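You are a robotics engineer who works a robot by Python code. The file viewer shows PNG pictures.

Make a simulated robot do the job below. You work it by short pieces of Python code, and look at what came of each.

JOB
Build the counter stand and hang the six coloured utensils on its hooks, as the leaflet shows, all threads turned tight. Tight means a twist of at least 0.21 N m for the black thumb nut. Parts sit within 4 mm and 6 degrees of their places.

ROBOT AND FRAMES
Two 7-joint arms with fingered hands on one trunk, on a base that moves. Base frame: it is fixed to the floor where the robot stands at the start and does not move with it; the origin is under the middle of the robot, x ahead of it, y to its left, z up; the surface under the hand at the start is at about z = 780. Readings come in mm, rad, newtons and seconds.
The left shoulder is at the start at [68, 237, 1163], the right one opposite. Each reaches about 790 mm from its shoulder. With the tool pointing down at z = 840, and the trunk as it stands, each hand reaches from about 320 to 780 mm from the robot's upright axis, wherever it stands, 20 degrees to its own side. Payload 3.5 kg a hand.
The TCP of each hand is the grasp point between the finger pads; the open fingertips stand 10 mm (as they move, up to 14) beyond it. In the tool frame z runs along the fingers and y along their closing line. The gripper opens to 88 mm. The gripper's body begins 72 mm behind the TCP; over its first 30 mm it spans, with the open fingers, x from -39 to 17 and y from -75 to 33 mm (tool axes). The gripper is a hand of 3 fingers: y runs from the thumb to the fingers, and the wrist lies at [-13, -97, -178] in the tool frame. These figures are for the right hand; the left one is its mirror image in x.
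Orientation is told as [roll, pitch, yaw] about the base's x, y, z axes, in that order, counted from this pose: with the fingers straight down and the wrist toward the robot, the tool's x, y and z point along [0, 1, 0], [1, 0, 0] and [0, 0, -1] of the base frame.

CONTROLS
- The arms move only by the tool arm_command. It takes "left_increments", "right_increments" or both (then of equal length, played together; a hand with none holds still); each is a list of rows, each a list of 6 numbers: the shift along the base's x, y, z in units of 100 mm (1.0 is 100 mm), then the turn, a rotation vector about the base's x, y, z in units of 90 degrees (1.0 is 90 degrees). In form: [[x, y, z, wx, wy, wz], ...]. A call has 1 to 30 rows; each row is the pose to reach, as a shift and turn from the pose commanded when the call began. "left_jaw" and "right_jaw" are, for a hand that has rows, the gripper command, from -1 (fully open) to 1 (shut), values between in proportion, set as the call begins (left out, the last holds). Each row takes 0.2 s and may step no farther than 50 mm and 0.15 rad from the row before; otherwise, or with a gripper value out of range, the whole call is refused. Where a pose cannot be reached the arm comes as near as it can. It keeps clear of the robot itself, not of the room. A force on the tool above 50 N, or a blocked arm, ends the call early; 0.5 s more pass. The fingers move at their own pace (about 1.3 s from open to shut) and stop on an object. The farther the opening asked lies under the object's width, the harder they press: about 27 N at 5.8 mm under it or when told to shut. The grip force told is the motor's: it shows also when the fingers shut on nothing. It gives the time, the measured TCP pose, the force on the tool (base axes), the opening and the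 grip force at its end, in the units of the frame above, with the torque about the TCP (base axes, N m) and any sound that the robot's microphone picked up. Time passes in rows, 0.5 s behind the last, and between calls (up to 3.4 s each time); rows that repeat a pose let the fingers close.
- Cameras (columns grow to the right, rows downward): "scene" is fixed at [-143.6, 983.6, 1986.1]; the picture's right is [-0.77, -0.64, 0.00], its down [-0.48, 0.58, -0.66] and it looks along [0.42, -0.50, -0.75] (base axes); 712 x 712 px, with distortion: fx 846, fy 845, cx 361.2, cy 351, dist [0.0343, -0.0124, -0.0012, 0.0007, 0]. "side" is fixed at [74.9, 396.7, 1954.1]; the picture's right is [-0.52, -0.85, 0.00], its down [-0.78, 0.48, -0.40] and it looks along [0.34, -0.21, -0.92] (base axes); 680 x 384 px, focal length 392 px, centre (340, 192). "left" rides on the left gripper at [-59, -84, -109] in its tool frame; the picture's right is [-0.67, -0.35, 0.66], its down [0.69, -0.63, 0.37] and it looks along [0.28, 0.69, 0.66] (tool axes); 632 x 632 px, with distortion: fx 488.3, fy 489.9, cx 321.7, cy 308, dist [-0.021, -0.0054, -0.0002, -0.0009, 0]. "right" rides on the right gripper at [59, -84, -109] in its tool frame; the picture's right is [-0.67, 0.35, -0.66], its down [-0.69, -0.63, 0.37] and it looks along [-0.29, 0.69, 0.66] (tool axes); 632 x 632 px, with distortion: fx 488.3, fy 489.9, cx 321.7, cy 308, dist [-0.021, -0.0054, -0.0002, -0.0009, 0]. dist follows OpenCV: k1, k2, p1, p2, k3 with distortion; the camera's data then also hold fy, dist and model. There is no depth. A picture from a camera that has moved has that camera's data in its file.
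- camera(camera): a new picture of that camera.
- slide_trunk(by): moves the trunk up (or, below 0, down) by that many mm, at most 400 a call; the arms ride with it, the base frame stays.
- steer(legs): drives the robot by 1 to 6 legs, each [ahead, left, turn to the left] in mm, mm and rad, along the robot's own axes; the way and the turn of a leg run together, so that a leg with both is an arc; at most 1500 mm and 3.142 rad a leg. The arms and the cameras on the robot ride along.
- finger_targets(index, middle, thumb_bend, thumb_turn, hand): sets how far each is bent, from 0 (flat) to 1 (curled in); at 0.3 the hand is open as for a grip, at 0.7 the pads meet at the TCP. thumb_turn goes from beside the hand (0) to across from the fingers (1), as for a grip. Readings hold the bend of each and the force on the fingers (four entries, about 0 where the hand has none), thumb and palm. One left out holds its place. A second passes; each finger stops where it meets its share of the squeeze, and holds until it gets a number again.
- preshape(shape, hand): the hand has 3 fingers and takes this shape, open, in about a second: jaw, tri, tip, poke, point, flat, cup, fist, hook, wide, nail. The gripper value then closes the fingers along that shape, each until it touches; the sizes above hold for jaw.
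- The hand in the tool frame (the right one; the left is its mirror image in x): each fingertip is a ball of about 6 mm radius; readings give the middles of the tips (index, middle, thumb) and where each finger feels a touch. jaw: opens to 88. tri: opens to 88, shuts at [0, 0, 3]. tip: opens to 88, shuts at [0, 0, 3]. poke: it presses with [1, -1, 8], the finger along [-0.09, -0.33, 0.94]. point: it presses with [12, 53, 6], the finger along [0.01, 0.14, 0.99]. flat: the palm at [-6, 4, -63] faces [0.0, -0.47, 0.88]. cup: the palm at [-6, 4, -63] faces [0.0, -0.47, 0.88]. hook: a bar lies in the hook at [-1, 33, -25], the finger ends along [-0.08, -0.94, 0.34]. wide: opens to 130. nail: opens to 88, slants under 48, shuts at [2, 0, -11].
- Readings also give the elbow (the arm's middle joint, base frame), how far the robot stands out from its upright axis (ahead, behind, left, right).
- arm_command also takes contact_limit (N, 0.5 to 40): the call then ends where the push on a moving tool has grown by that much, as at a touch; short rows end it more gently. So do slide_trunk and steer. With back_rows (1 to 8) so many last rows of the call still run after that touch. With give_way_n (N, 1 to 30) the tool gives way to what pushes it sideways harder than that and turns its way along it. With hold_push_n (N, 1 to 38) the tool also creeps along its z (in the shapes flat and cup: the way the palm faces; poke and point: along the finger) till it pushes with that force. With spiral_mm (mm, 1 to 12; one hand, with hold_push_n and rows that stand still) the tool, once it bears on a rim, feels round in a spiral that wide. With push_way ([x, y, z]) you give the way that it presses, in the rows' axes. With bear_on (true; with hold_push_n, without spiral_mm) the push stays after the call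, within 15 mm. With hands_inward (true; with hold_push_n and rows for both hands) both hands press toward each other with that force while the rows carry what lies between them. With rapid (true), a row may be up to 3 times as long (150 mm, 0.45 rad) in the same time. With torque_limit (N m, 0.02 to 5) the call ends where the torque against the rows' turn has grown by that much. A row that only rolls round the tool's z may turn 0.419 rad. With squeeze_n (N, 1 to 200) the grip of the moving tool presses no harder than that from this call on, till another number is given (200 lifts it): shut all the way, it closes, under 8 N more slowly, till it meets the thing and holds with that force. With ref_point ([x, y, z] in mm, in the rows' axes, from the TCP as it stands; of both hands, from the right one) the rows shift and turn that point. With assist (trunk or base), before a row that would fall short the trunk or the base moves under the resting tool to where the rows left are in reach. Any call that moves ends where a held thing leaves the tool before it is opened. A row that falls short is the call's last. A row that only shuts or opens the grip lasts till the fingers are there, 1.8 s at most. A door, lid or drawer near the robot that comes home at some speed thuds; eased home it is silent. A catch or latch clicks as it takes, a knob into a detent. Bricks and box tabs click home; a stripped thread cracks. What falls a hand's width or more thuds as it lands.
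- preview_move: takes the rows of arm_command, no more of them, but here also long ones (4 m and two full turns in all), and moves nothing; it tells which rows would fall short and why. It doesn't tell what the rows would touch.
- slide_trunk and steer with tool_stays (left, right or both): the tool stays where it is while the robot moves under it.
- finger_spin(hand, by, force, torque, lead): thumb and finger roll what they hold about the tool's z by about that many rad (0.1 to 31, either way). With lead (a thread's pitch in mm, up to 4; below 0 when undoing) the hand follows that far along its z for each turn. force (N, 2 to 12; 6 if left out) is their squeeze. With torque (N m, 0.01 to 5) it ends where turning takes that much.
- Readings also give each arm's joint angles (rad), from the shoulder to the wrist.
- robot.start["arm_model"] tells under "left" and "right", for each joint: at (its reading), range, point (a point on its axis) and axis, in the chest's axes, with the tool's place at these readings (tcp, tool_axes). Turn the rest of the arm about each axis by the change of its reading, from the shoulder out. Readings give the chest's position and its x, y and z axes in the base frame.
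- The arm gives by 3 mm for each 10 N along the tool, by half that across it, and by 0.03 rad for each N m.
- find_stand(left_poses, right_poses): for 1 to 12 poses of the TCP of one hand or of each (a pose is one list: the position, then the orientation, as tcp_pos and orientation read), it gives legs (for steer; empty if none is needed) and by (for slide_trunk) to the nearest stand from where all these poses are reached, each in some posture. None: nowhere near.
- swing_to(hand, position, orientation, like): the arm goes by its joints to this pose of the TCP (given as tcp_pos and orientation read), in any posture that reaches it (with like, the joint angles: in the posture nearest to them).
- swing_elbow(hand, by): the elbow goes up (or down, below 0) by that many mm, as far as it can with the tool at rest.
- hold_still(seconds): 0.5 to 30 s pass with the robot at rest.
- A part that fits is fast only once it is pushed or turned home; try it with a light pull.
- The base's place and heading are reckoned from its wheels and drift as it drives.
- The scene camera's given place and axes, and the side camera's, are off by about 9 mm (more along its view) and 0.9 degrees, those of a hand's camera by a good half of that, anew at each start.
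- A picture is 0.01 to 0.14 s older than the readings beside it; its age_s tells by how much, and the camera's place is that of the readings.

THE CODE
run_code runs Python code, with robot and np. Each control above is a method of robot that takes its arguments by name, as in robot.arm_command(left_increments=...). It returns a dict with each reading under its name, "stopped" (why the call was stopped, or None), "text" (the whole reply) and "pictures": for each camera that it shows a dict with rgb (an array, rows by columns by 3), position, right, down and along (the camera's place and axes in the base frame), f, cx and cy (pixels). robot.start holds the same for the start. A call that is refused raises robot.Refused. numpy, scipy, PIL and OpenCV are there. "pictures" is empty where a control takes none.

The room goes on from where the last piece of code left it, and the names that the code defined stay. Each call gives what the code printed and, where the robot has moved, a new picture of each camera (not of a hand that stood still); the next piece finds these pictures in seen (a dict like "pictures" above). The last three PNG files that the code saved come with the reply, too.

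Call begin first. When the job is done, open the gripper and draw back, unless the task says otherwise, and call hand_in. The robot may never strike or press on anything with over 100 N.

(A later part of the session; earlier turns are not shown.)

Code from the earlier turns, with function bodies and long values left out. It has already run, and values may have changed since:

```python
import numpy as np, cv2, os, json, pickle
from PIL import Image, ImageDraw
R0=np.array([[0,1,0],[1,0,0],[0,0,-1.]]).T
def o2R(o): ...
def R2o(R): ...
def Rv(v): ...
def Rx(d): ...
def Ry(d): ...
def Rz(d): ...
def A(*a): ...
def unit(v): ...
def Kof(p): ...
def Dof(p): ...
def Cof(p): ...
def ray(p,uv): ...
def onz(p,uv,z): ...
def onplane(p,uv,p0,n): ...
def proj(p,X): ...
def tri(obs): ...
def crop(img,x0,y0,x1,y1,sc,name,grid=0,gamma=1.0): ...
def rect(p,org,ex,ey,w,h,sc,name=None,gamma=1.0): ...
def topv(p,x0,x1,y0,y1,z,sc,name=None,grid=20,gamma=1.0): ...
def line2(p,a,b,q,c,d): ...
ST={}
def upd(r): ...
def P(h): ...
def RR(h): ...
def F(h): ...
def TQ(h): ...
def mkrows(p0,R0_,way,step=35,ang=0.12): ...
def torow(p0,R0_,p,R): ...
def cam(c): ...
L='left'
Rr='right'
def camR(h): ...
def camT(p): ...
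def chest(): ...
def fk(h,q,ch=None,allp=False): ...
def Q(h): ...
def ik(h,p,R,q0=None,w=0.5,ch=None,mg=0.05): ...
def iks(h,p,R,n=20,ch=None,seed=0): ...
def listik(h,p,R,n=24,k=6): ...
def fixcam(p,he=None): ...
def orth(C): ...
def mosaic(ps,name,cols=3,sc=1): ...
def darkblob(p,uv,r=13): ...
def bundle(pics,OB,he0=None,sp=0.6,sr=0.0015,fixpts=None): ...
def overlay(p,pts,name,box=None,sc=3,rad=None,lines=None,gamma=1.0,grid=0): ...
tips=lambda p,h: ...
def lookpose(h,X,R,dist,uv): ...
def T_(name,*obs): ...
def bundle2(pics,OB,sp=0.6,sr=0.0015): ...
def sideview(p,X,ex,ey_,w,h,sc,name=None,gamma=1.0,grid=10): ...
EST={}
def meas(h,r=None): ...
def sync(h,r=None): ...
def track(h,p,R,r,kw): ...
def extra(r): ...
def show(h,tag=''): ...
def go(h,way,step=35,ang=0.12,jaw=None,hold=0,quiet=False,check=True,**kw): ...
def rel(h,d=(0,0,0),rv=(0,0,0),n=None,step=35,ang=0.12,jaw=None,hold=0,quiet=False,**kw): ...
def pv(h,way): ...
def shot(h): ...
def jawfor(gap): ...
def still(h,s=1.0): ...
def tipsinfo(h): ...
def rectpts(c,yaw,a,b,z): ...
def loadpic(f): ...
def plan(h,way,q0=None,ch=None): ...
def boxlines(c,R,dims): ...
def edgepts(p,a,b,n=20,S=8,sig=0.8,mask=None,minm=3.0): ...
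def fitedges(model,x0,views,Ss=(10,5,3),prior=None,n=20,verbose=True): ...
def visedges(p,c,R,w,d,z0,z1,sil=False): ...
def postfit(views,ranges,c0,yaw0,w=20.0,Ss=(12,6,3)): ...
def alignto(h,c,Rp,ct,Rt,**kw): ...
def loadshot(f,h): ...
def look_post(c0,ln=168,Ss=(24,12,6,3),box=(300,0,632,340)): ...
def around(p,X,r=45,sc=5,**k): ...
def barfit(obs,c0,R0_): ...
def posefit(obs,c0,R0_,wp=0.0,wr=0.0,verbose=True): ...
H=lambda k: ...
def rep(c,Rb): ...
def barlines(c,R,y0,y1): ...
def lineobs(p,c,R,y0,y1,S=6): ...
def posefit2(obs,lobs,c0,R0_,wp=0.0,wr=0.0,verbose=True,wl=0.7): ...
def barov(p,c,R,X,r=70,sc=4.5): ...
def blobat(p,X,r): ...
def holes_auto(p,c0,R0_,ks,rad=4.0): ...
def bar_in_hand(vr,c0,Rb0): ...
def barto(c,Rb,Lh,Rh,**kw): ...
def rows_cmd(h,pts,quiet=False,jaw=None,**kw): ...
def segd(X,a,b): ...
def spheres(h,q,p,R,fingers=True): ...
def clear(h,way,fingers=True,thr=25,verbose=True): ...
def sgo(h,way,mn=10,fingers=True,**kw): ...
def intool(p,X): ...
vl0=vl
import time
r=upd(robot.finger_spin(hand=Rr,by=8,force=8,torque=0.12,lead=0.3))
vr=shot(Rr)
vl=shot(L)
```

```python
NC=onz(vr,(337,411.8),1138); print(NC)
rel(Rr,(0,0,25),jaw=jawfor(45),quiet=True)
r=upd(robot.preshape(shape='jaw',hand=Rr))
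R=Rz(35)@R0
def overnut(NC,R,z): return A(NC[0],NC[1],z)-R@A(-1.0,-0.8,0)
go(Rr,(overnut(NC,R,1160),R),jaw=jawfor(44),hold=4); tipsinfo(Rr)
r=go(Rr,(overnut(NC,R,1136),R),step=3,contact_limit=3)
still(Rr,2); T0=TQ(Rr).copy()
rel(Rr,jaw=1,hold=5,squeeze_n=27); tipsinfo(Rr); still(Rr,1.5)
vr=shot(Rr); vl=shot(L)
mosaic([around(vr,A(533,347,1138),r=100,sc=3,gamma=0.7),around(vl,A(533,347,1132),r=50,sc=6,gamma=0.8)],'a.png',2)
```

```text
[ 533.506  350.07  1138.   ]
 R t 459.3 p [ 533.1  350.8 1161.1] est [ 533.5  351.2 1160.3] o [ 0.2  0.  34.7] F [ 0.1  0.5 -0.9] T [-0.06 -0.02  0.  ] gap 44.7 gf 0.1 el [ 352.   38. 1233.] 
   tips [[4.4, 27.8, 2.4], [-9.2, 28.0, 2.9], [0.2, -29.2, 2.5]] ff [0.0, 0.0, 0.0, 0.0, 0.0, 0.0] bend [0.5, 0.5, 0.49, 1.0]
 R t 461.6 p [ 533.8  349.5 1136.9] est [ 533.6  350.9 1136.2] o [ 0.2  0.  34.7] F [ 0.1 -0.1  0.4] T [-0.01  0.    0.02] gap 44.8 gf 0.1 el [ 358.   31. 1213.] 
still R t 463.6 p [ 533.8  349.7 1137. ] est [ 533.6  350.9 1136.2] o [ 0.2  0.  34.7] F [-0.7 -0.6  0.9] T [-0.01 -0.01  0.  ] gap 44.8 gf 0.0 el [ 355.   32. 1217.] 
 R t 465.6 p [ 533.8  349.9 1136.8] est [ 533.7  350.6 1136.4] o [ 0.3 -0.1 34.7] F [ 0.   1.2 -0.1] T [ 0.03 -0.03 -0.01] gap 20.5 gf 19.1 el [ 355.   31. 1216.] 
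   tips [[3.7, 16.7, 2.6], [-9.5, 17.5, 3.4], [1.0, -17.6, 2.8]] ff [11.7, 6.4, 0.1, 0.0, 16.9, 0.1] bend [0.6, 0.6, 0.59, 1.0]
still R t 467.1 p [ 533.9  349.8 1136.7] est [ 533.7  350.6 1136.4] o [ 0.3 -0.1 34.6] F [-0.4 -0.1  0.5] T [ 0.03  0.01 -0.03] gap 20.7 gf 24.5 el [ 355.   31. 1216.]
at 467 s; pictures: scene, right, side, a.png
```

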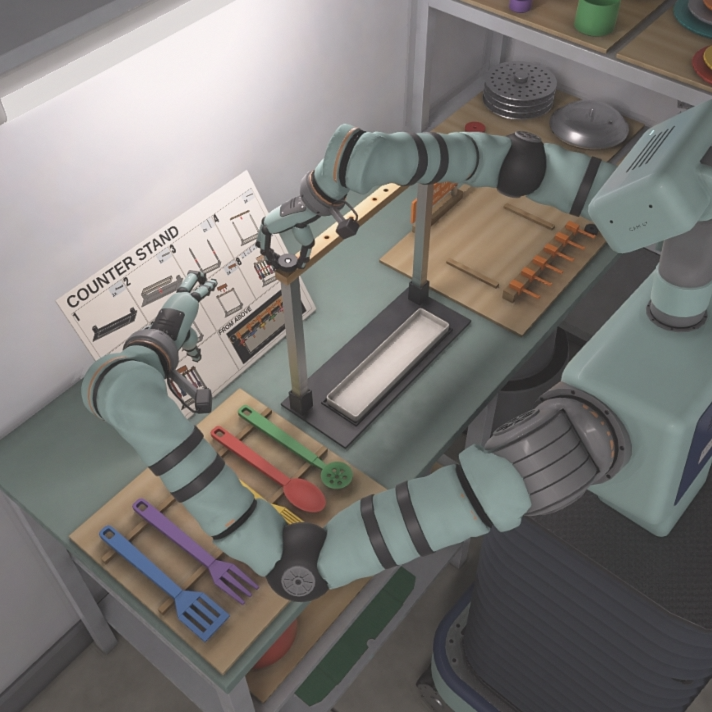

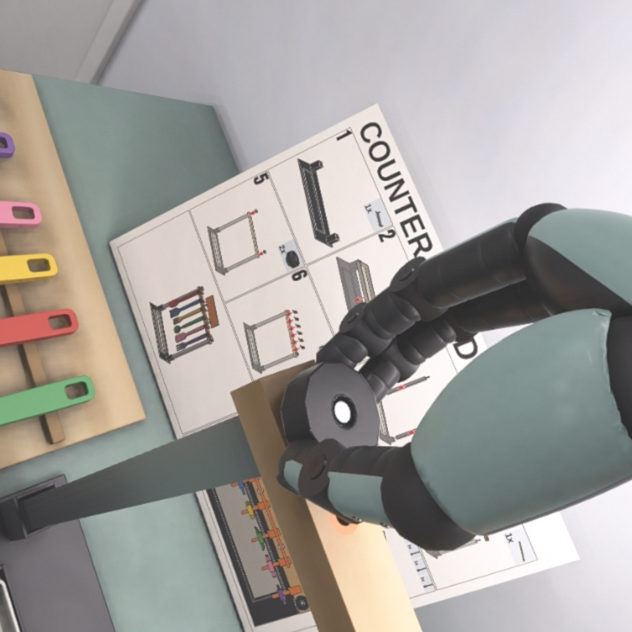

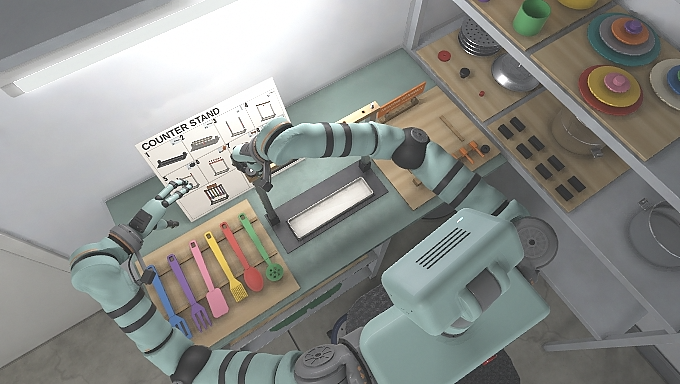

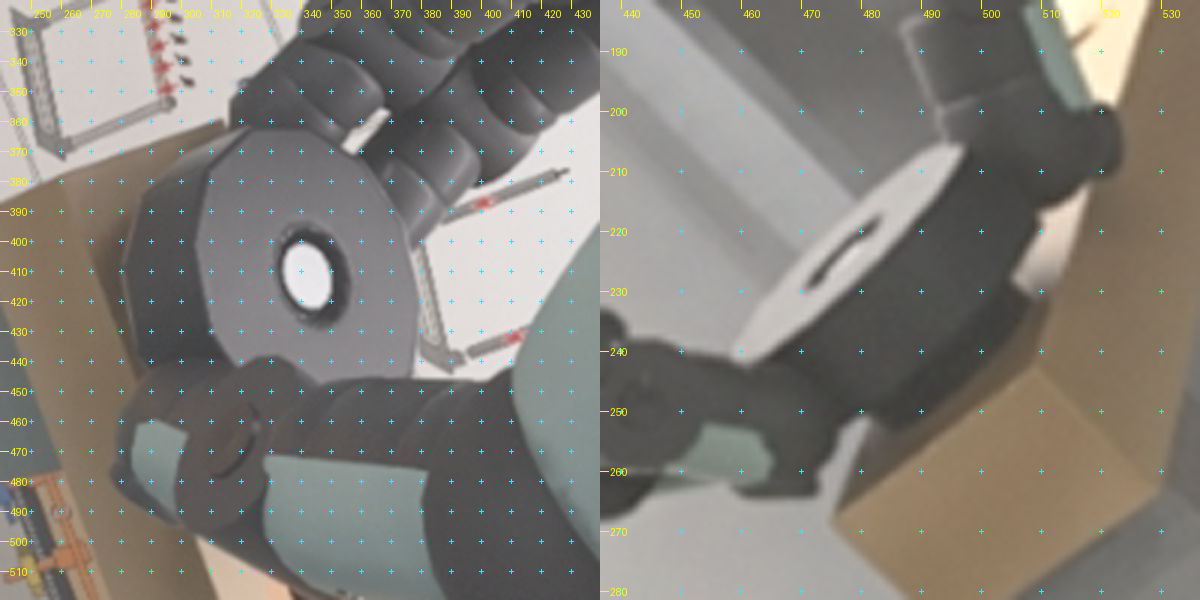

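```python
def tighten(target=0.30,maxdeg=48,stepdeg=4):
    tot=0; log=[]
    while tot<maxdeg:
        rp=EST[Rr][1]@A(-1.0,-0.8,0)
        r=rel(Rr,rv=(0,0,-stepdeg),n=2,hold=5,quiet=True,ref_point=list(rp)); tot+=stepdeg
        t=TQ(Rr)[2]; print(tot,'T',TQ(Rr),'F',F(Rr),'gf',ST['right_grip_force'],ST['right_fingertips'],ST['right_finger forces']); extra(r)
        if t>=target or r['stopped']: break
        if t>target-0.08: stepdeg=2
    return tot
tighten(maxdeg=28)
vr=shot(Rr); vl=shot(L)
mosaic([around(vr,A(533,347,1138),r=100,sc=3,gamma=0.7),around(vl,A(533,347,1132),r=50,sc=6,gamma=0.8)],'a.png',2)
```

```text
4 T [-0.01 -0.02 -0.07] F [0.1 1.8 0.5] gf 24.3 [[7.1, 15.6, 3.4], [-9.5, 17.5, 3.4], [-0.1, -17.8, 2.7]] [12.1, 7.9, 0.0, 0.0, 20.1, 0.0]
8 T [ 0.03 -0.03  0.05] F [-0.7  1.7  0.4] gf 23.4 [[5.3, 16.1, 3.2], [-9.7, 16.7, 2.8], [-1.4, -17.9, 1.6]] [11.6, 7.7, 0.1, 0.0, 16.9, 0.0]
12 T [-0.01 -0.03 -0.01] F [-0.6 -0.2 -0.1] gf 27.3 [[9.6, 15.4, 2.8], [-8.9, 16.4, 3.2], [0.2, -18.2, 1.8]] [16.8, 8.6, 0.0, 0.0, 25.5, 0.0]
16 T [ 0.   -0.02  0.12] F [ 0.3  3.1 -0.1] gf 26.5 [[3.8, 15.1, 3.1], [-8.3, 16.3, 3.3], [2.7, -17.9, 1.7]] [17.8, 10.2, 0.1, 0.1, 24.1, 0.0]
20 T [-0.03  0.02  0.13] F [-0.2  2.3 -0.8] gf 27.3 [[3.8, 15.1, 3.1], [-7.9, 17.2, 2.9], [0.5, -18.1, 1.8]] [17.6, 11.3, 0.0, 0.0, 25.4, 0.1]
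24 T [0.   0.   0.22] F [0.1 2.6 0.7] gf 27.6 [[3.8, 15.1, 3.1], [-9.9, 17.1, 3.0], [-1.0, -18.6, 2.0]] [19.4, 9.5, 0.1, 0.1, 25.0, 0.0]
26 T [0.   0.01 0.23] F [1.2 3.9 0. ] gf 26.8 [[3.8, 15.1, 3.1], [-9.9, 17.1, 3.0], [-1.0, -18.6, 2.0]] [19.5, 9.5, 0.0, 0.0, 25.1, 0.1]
28 T [0.04 0.01 0.22] F [0.2 3.9 0.6] gf 27.2 [[5.0, 15.9, 3.5], [-9.9, 17.1, 3.0], [0.2, -16.9, 2.5]] [19.6, 8.5, 0.1, 0.1, 24.2, 0.0]
at 480 s; pictures: scene, right, side, a.png
```

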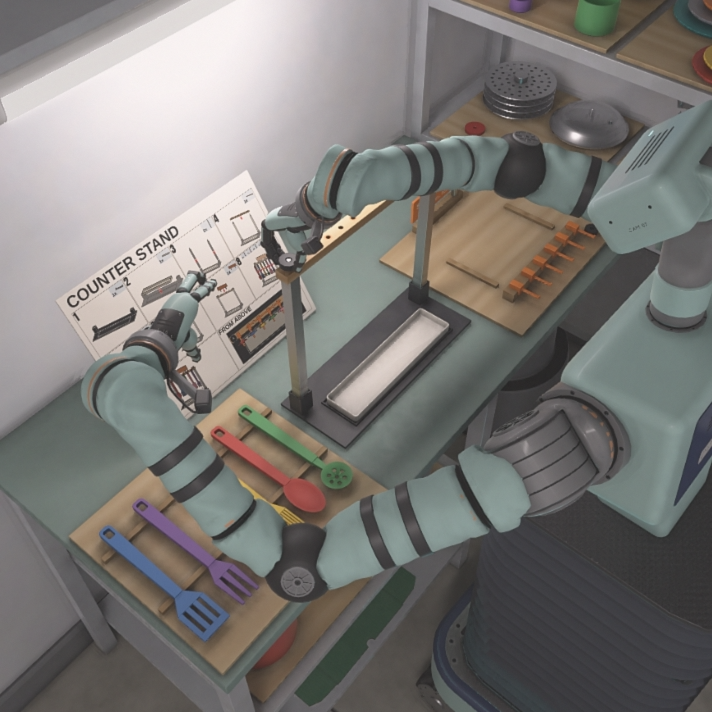

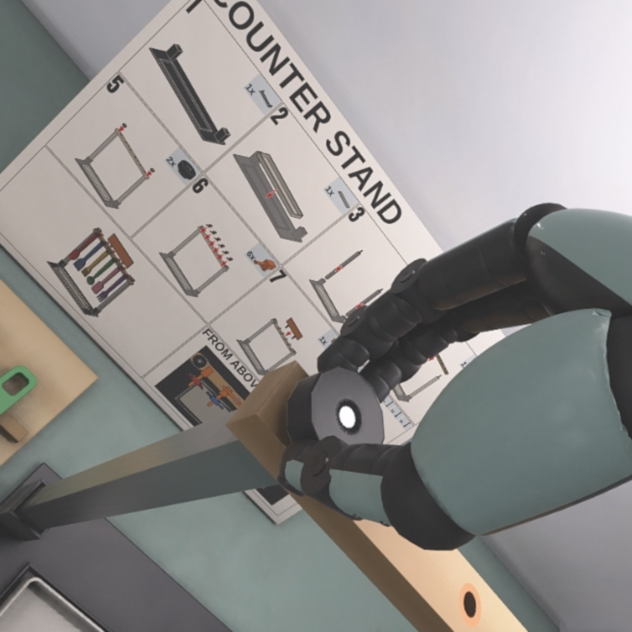

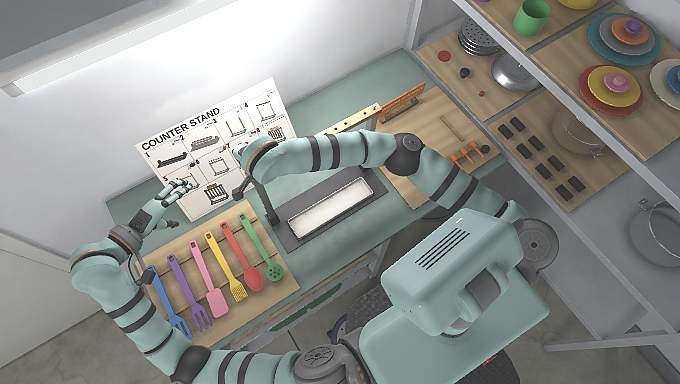

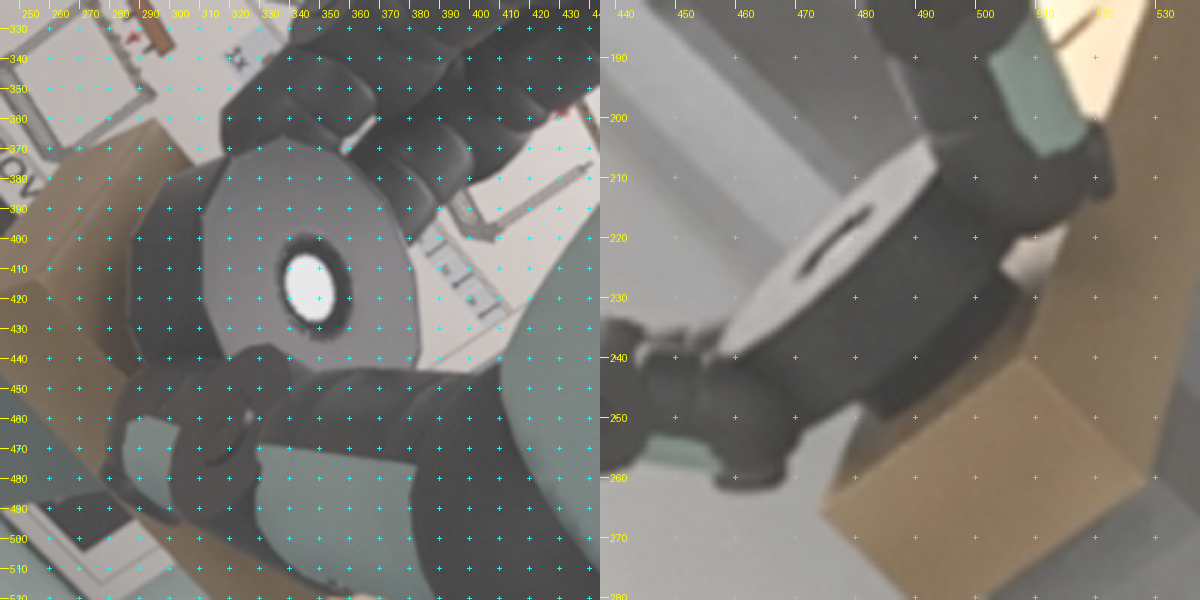

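```python
def nullforce(n=4,k=0.45,tol=0.9):
    for i in range(n):
        f=F(Rr).copy(); f[2]=0
        if np.linalg.norm(f)<tol: break
        d=f*k; d=d*min(1,2.0/np.linalg.norm(d))
        rel(Rr,d,n=1,hold=5,quiet=True); print('  null',d.round(1),'->F',F(Rr),'T',TQ(Rr))
nullforce()
vr=shot(Rr); vl=shot(L)
mosaic([around(vr,A(533,347,1138),r=100,sc=3,gamma=0.7),around(vl,A(533,347,1132),r=50,sc=6,gamma=0.8)],'a.png',2)
```

```text
null [0.1 1.8 0. ] ->F [ 0.1  1.9 -0.6] T [0.02 0.01 0.22]
  null [0.  0.9 0. ] ->F [-0.1  0.4  0. ] T [0.01 0.01 0.16]
at 483 s; pictures: scene, side, a.png
```

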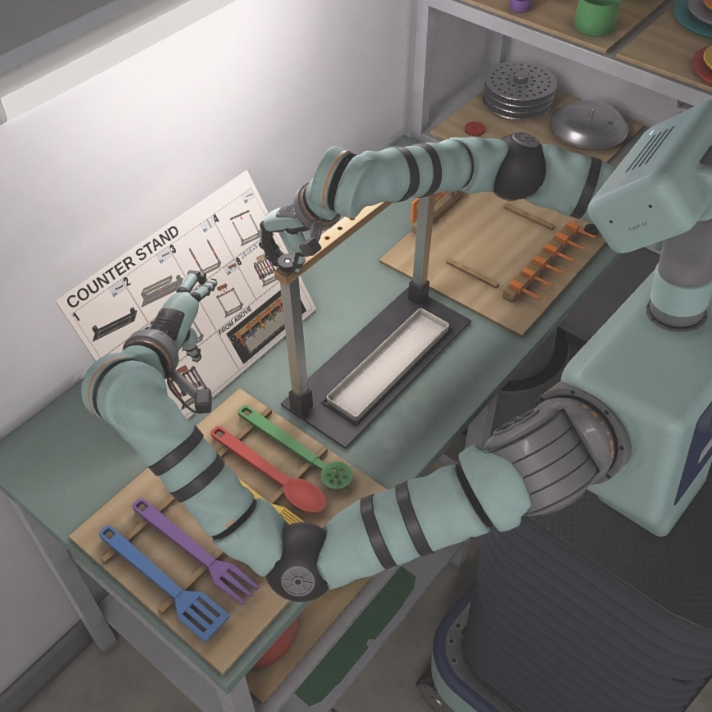

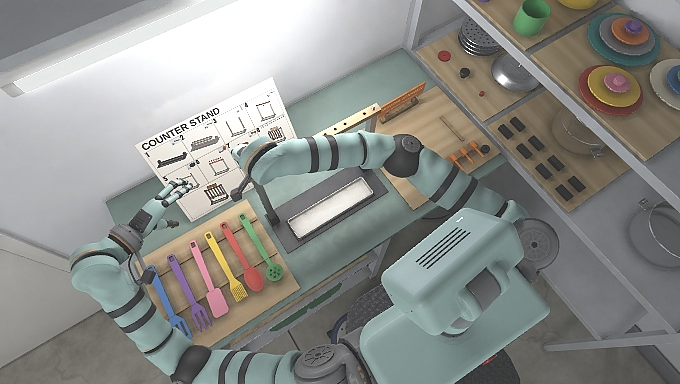

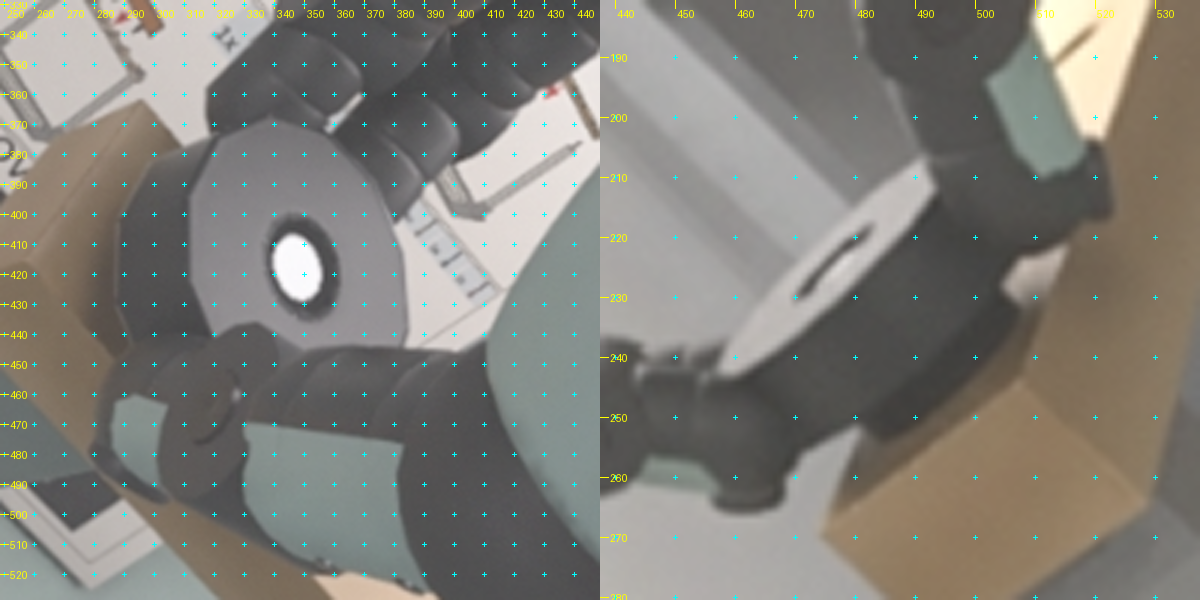

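```python
def tighten(ntool,target=0.30,maxdeg=48,stepdeg=4):
    tot=0; best=0
    while tot<maxdeg:
        rp=EST[Rr][1]@A(ntool[0],ntool[1],0)
        f=F(Rr).copy(); f[2]=0; d=f*0.45 if np.linalg.norm(f)>0.9 else f*0
        d=d*min(1,1.5/max(1e-6,np.linalg.norm(d)))
        r=rel(Rr,d,rv=(0,0,-stepdeg),n=2,hold=6,quiet=True,ref_point=list(rp)); tot+=stepdeg
        t=TQ(Rr)[2]; print(tot,'T',TQ(Rr),'F',F(Rr),'gf',ST['right_grip_force'],ST['right_fingertips'],ST['right_finger forces']); extra(r)
        if t>=target or r['stopped']: break
        if t>target-0.05: stepdeg=2
    return tot
nt=intool(vr,onz(vr,(347.5,417.5),1138)); print(nt)
vr0=vr
tighten(nt,maxdeg=28)
vr=shot(Rr); vl=shot(L)
a=topv(vr0,508,558,325,375,1138,10,grid=10,gamma=0.7); b=topv(vr,508,558,325,375,1138,10,grid=10,gamma=0.7); mosaic([a,b],'a.png',2)
```

```text
[-4.355  0.387 -1.338]
4 T [ 0.   -0.03  0.16] F [ 0.1 -0.8  0.2] gf 28.0 [[4.7, 14.3, 2.5], [-9.9, 17.1, 3.0], [-1.5, -17.3, 1.9]] [17.4, 11.4, 0.1, 0.1, 25.5, 0.0]
 R t 487.0 p [ 539.7  354.2 1138.9] est [ 539.7  354.2 1138.9] o [ 0.2  0.2 -1. ] F [7.8 2.9 0.9] T [ 0.01 -0.01  0.1 ] gap 1.3 gf 27.0 el [ 331.   82. 1245.] STOP: stopped in row 8 (right hand): the held thing left the tool; the commanded pose is now the measured one
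8 T [ 0.01 -0.01  0.1 ] F [7.8 2.9 0.9] gf 27.0 [[3.8, 5.4, 2.0], [-10.7, 3.2, 1.6], [10.6, 2.5, -1.5]] [0.1, 7.6, 0.1, 0.1, 0.1, 0.1]
at 487 s; pictures: scene, right, side, a.png
```

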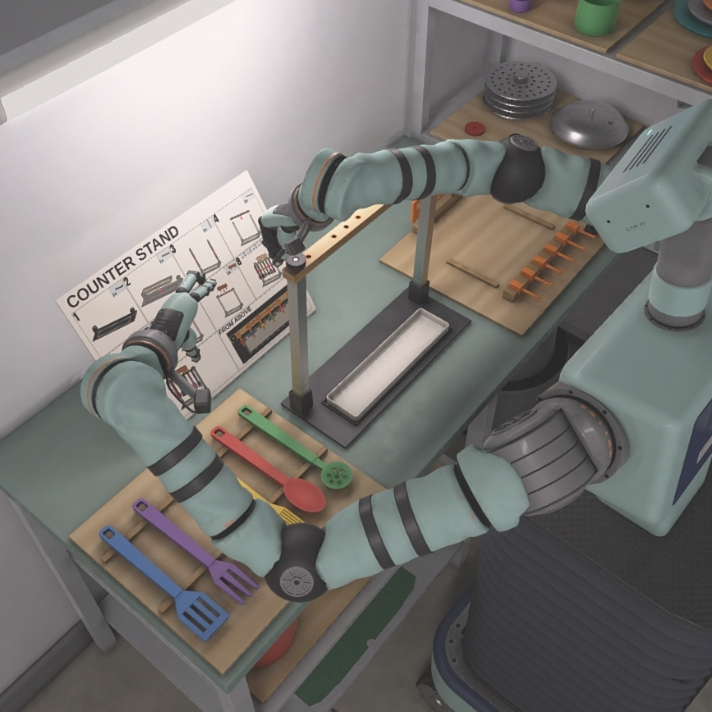

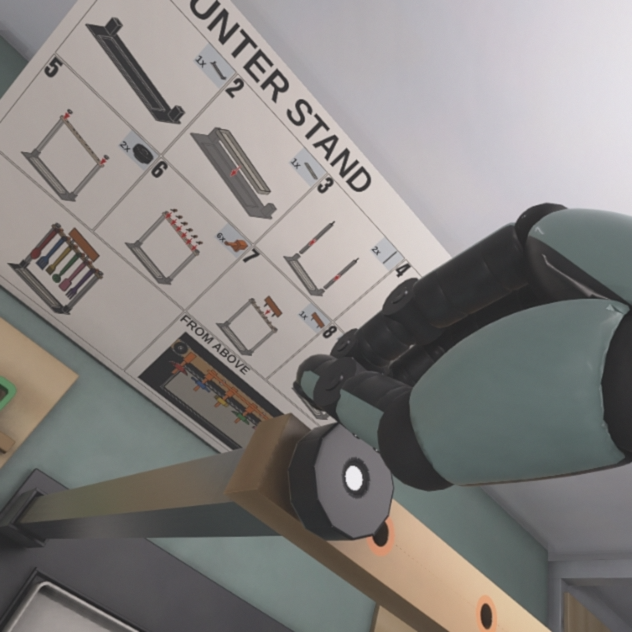

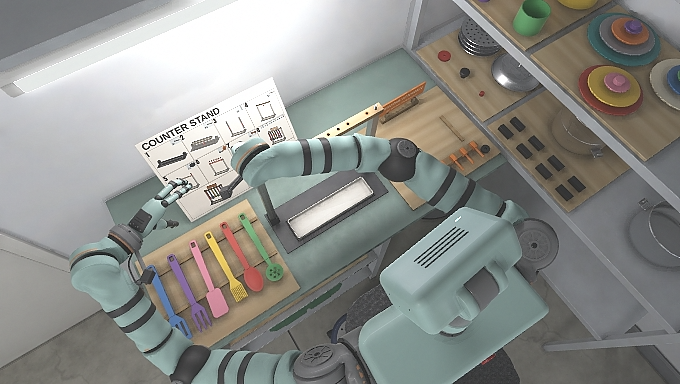

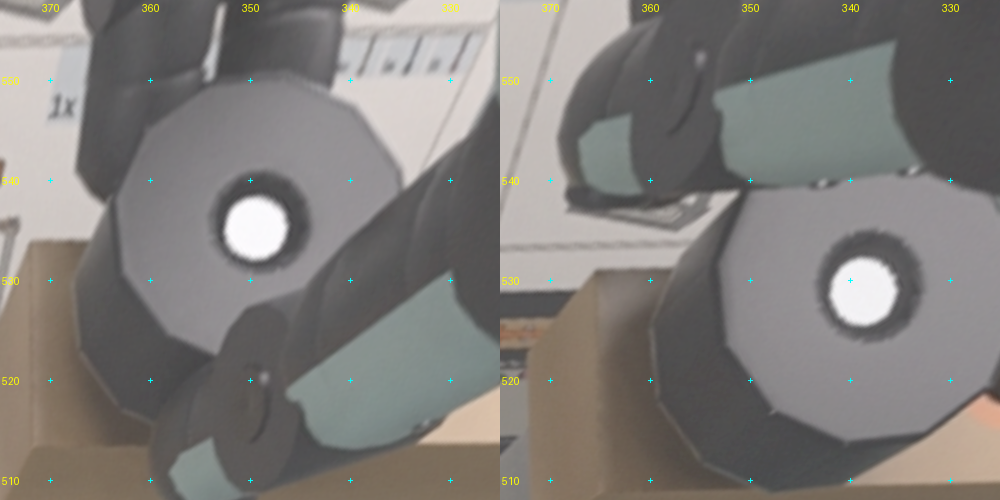

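```python
for i in range(12):
    f=F(Rr).copy(); f[2]=0
    if np.linalg.norm(f)<0.9: break
    d=unit(unit(f)+A(0.3,0.6,0))*2.5
    rel(Rr,d,n=2,hold=3,quiet=True); print(d.round(1),P(Rr),'F',F(Rr),ST['right_finger forces'],ST['right_fingertips'],ST['stopped'])
vr=shot(Rr); vl=shot(L)
mosaic([around(vr,A(533,347,1138),r=150,sc=2,gamma=0.7),around(vl,A(533,347,1132),r=75,sc=4,gamma=0.8)],'a.png',2)
```

```text
[2.  1.5 0. ] [ 540.7  354.1 1139.2] F [6.6 1.8 1.1] [0.1, 7.5, 0.0, 0.1, 0.1, 0.0] [[4.6, 2.6, 2.9], [-11.0, 0.6, 1.4], [11.4, 4.4, -1.9]] None
[2.1 1.4 0. ] [ 542.8  355.2 1139.3] F [6.5 1.  0.4] [0.0, 7.2, 0.0, 0.1, 0.1, 0.1] [[4.0, 1.6, 2.3], [-9.8, 1.7, 2.0], [10.7, 3.4, -0.1]] None
[2.2 1.3 0. ] [ 544.6  357.9 1140.5] F [ 5.4 -0.5 -1.2] [0.1, 5.2, 0.0, 0.0, 0.0, 0.1] [[4.0, 1.6, 2.3], [-9.3, -0.2, 1.0], [10.7, 3.4, -0.1]] None
[2.3 0.9 0. ] [ 545.1  356.9 1136.9] F [ 4.5 -0.8 -0.9] [0.0, 4.1, 0.0, 0.0, 0.1, 0.0] [[4.0, 1.6, 2.3], [-9.0, -1.0, 1.5], [10.7, 3.4, -0.1]] None
[2.4 0.8 0. ] [ 547.7  358.7 1139.2] F [ 3.  -0.6 -1. ] [0.0, 2.7, 0.0, 0.1, 0.1, 0.0] [[4.0, 1.6, 2.3], [-8.6, -2.9, 0.4], [10.7, 3.4, -0.1]] None
[2.4 0.8 0. ] [ 549.2  359.1 1139.4] F [ 2.5 -1.1  0.2] [0.0, 2.0, 0.0, 0.1, 0.1, 0.0] [[4.0, 1.6, 2.3], [-8.8, -4.7, -1.0], [10.7, 3.4, -0.1]] None
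[2.5 0.4 0. ] [ 551.3  359.8 1138.4] F [ 0.8  0.4 -0.7] [0.0, 0.9, 0.2, 0.0, 0.0, 0.0] [[4.0, 1.6, 2.3], [-7.5, -6.3, -2.2], [10.7, 3.4, -0.1]] None
at 495 s; pictures: scene, right, side, a.png
```

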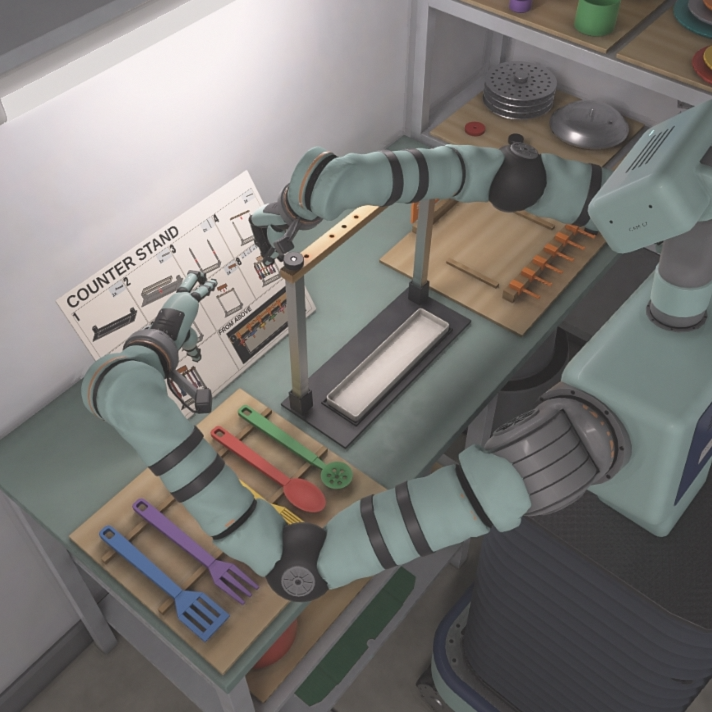

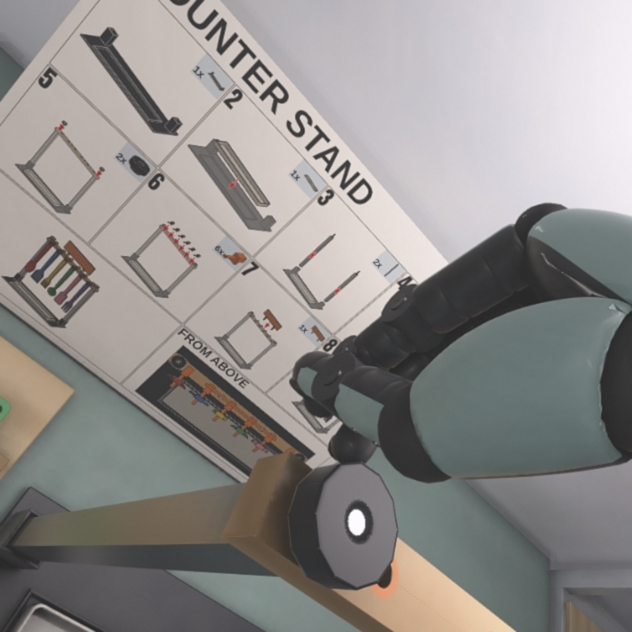

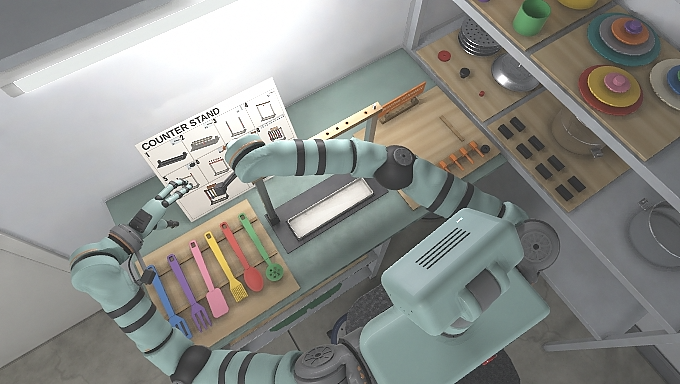

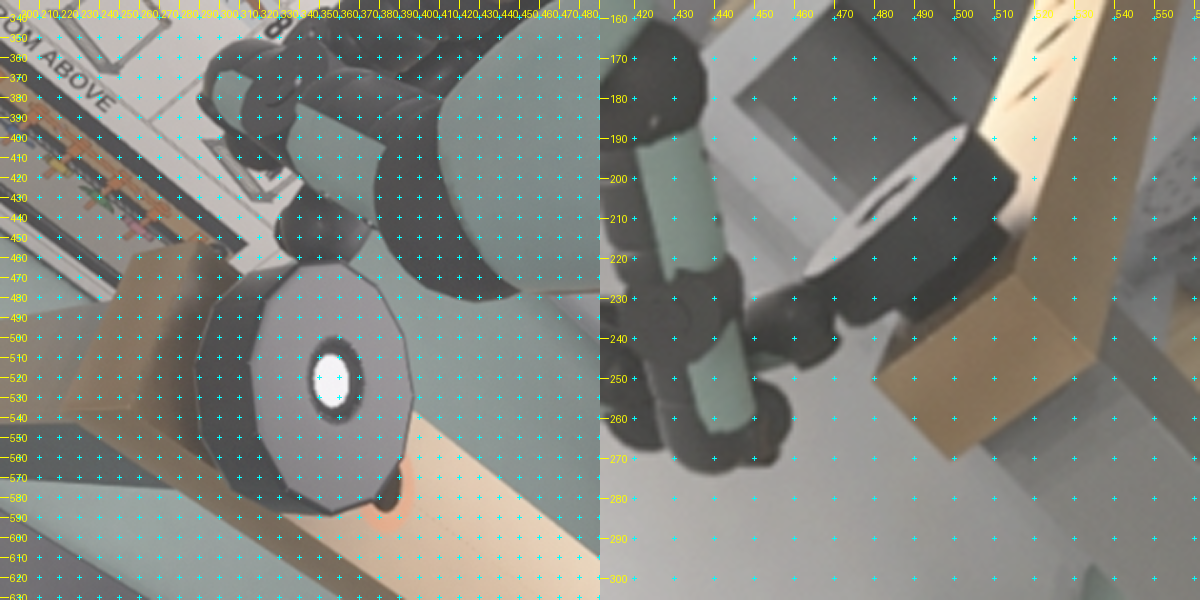

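```python
rel(Rr,(16,5,0),n=10,hold=3); tipsinfo(Rr)
rel(Rr,(0,0,45),n=4,quiet=True)
rel(Rr,(0,0,0),jaw=jawfor(50),hold=4,quiet=True)
go(Rr,(A(533,347,1190),Rz(19)@R0),hold=2)
vr=shot(Rr); vl=shot(L)
mosaic([around(vr,A(533,347,1138),r=100,sc=3,gamma=0.7),around(vl,A(533,347,1132),r=75,sc=4,gamma=0.8)],'a.png',2)
```

```text
R t 497.1 p [ 560.5  362.5 1138.6] est [ 560.5  362.5 1138.6] o [ 0.2  0.2 -1. ] F [ 0.3 -0.4 -0.2] T [ 0.01 -0.03  0.  ] gap 0.0 gf 27.3 el [ 318.  107. 1256.] 
   | right hand out of reach, approached as far as the arm can: row 8 (row 8: the arm would meet the robot's body; short by 5.0 mm and 0.0 rad)
   tips [[4.0, 1.6, 2.3], [-7.9, -7.0, -2.4], [10.7, 3.4, -0.1]] ff [0.0, 0.0, 0.0, 0.1, 0.0, 0.1] bend [0.71, 0.75, 0.78, 0.96]
 R t 501.7 p [ 533.3  347.3 1189.2] est [ 533.1  347.1 1189.8] o [ 0.  -0.2 19.1] F [-0.1  0.5  0.5] T [ 0.01 -0.01  0.  ] gap 49.3 gf 0.0 el [ 342.   50. 1268.]
at 502 s; pictures: scene, right, side, a.png
```

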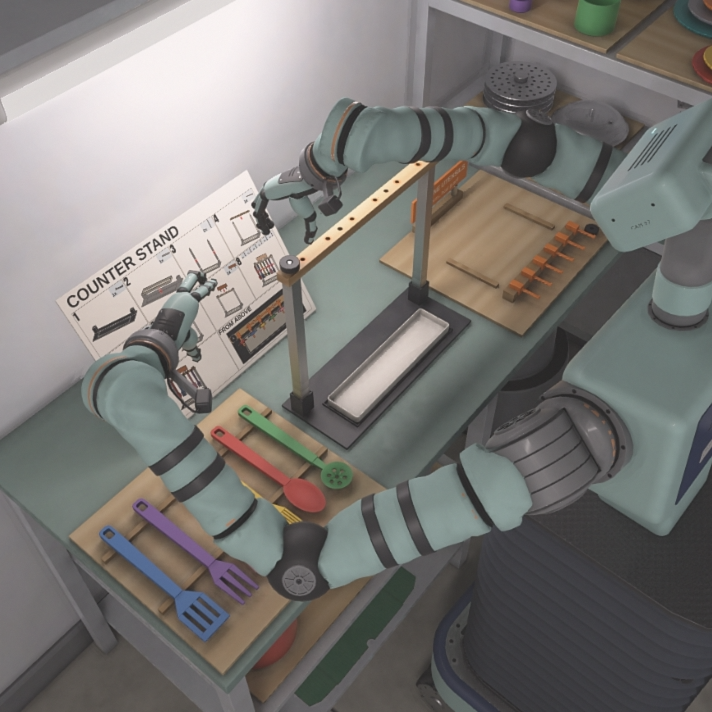

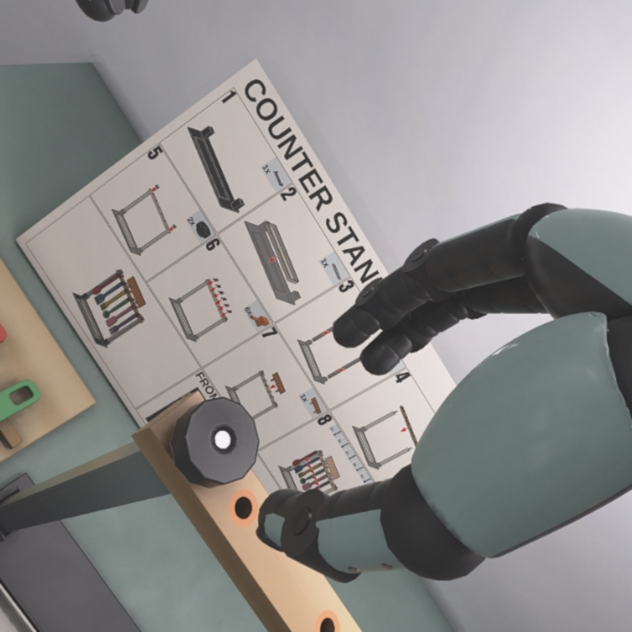

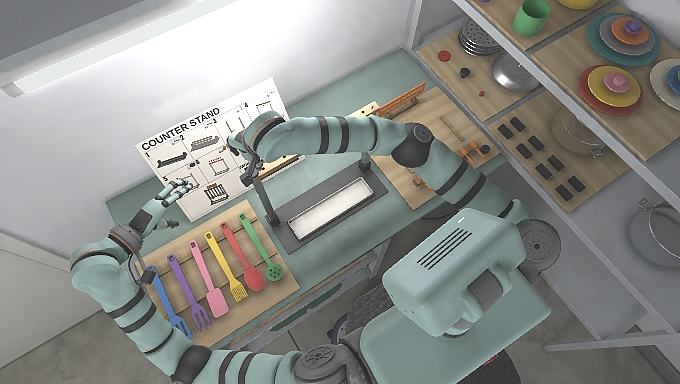

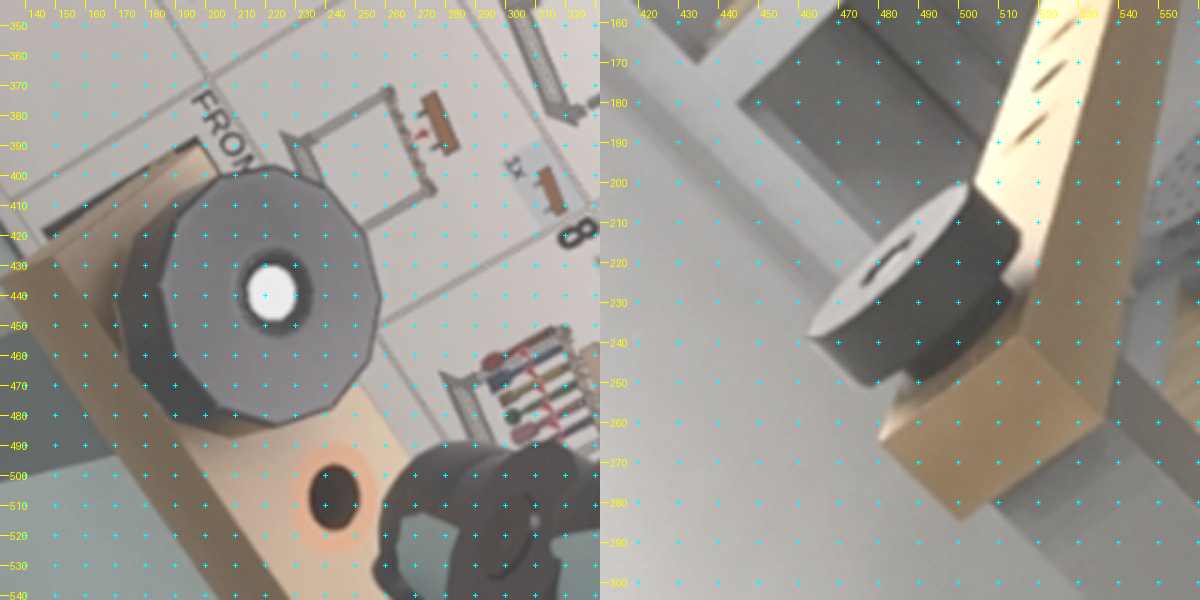

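```python
import glob
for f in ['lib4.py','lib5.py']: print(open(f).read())
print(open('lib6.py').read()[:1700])
vr=shot(Rr); vl=shot(L); sc_=cam('scene'); sd=cam('side')
mosaic([vr,vl],'m.png',2); Image.fromarray(sc_['rgb']).save('s.png')
```

```text
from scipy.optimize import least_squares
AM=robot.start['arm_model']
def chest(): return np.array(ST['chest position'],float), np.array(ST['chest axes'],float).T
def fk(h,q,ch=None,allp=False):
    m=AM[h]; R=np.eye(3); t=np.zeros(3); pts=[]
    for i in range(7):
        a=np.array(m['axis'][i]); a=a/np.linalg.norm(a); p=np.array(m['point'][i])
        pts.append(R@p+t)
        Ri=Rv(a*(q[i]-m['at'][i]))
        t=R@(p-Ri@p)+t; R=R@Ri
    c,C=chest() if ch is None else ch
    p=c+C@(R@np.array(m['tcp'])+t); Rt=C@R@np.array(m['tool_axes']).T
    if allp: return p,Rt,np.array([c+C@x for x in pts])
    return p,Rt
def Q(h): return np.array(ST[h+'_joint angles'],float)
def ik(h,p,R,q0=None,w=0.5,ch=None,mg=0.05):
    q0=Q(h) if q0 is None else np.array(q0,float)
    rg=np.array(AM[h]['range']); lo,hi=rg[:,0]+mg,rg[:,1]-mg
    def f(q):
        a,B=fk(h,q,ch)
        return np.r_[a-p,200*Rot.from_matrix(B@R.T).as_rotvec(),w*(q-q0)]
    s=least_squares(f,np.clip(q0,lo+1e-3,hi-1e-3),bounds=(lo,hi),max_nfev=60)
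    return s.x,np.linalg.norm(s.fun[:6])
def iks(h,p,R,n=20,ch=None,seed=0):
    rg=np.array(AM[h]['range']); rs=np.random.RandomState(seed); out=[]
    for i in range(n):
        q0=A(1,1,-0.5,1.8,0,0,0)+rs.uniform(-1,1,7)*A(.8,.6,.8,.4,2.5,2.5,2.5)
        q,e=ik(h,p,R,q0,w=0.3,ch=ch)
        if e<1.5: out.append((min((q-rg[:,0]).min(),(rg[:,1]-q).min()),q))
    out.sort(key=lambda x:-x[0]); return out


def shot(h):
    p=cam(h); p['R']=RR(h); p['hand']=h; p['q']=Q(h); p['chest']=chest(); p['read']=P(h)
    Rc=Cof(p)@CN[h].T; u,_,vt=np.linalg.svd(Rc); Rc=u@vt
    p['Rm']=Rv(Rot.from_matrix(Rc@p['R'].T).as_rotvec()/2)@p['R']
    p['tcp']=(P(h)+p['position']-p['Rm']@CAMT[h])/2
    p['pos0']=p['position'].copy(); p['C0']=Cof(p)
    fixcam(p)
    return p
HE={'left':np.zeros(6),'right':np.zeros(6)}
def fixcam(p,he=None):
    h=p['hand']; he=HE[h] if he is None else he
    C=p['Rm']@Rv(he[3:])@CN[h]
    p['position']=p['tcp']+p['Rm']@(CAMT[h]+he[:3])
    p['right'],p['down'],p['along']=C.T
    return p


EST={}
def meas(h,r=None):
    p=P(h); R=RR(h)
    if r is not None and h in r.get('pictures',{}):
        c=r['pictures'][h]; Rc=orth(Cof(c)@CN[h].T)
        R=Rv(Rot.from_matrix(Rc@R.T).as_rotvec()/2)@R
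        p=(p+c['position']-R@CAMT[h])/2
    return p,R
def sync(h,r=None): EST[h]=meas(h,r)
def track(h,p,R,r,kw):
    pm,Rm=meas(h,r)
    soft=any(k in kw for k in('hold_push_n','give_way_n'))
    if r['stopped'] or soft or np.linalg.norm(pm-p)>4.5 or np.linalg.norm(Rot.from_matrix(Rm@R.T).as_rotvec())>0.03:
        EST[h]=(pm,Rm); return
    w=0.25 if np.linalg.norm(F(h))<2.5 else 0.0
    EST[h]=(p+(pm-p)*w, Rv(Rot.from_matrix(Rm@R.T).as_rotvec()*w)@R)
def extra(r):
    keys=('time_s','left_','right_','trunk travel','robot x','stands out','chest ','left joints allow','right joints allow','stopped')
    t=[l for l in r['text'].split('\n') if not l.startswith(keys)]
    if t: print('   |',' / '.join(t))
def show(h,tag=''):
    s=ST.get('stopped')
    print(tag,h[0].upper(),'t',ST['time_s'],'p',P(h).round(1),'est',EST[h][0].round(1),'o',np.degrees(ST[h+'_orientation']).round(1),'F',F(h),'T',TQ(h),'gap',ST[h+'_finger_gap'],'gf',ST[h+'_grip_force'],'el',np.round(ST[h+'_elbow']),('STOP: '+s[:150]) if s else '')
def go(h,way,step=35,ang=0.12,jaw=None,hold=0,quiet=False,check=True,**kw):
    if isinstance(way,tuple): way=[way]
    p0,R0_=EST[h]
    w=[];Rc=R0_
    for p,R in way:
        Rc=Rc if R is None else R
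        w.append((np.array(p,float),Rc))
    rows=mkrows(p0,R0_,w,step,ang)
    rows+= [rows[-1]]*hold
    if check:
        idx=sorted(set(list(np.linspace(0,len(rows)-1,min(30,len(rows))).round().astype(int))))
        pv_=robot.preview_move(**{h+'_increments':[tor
at 502 s; pictures: m.png, s.png
```

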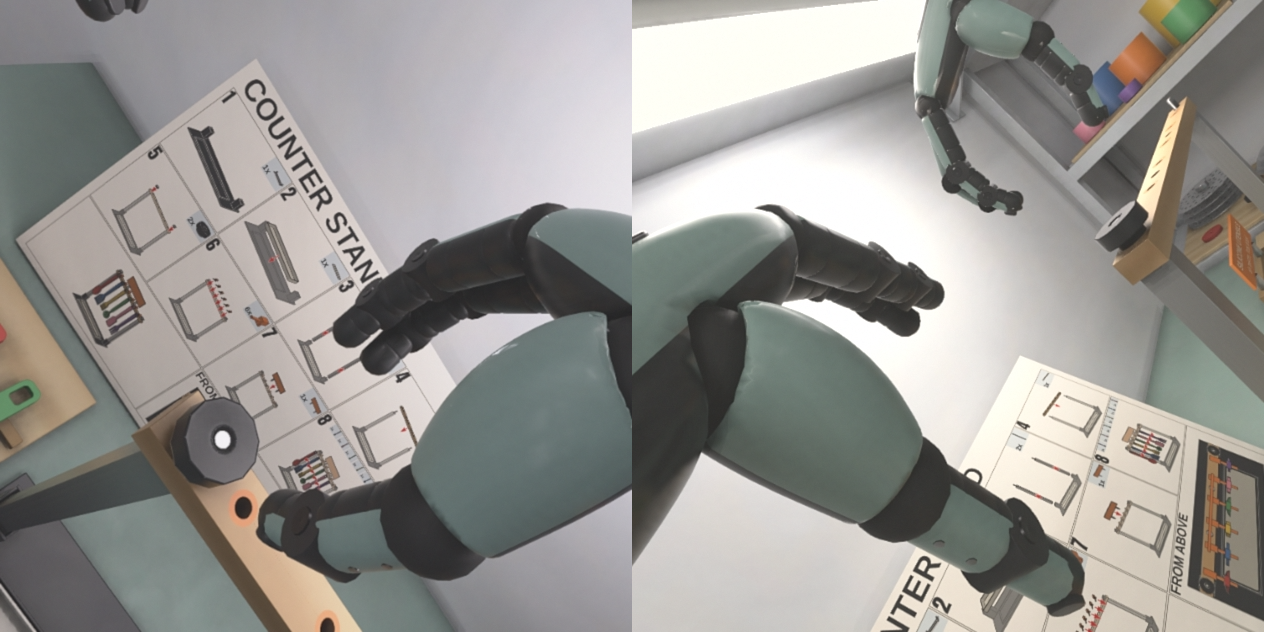

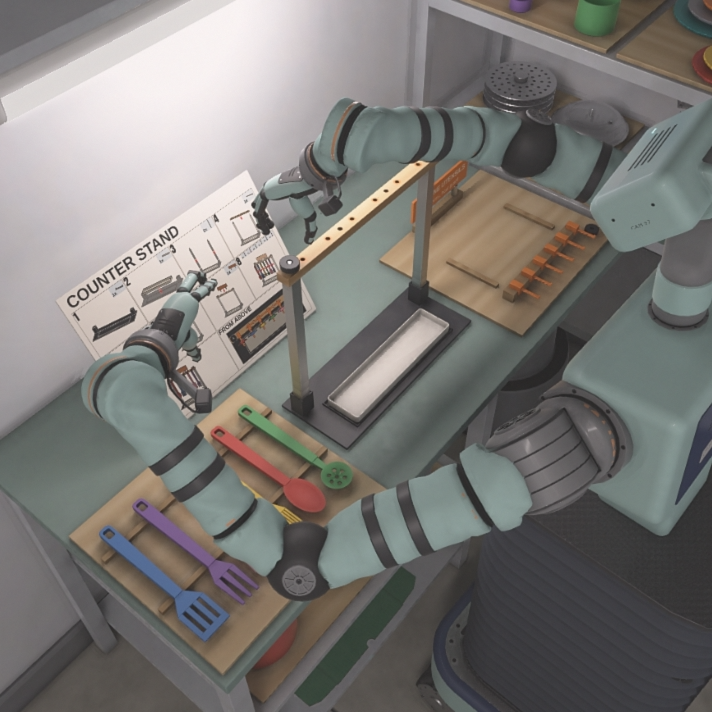

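```python
a=crop(vr,130,370,310,550,4,None,20); b=crop(vl,440,170,560,290,6,None,20)
mosaic([np.array(a),np.array(b)],'m.png',2)
T_('stud',(vr,(222,439)),(vl,(482.5,219.5)))
print(onz(vr,(222,439),1138))
crop(sc_,260,140,500,460,3.5,'s.png')
print([f for f in sorted(os.listdir('.'))][:100])
```

```text
stud [ 528.9  350.6 1139.2] [1.2, 0.8]
[ 530.069  350.404 1138.   ]
['.link', '.mark', '.new', '.shown', 'a.png', 'b.png', 'c.png', 'l0.png', 'l1.png', 'l2.png', 'lib.py', 'lib2.py', 'lib3.py', 'lib4.py', 'lib5.py', 'lib6.py', 'lib7.py', 'lib8.py', 'm.png', 'now.json', 'pics', 'printed.txt', 's.png']
at 502 s; pictures: m.png, s.png
```

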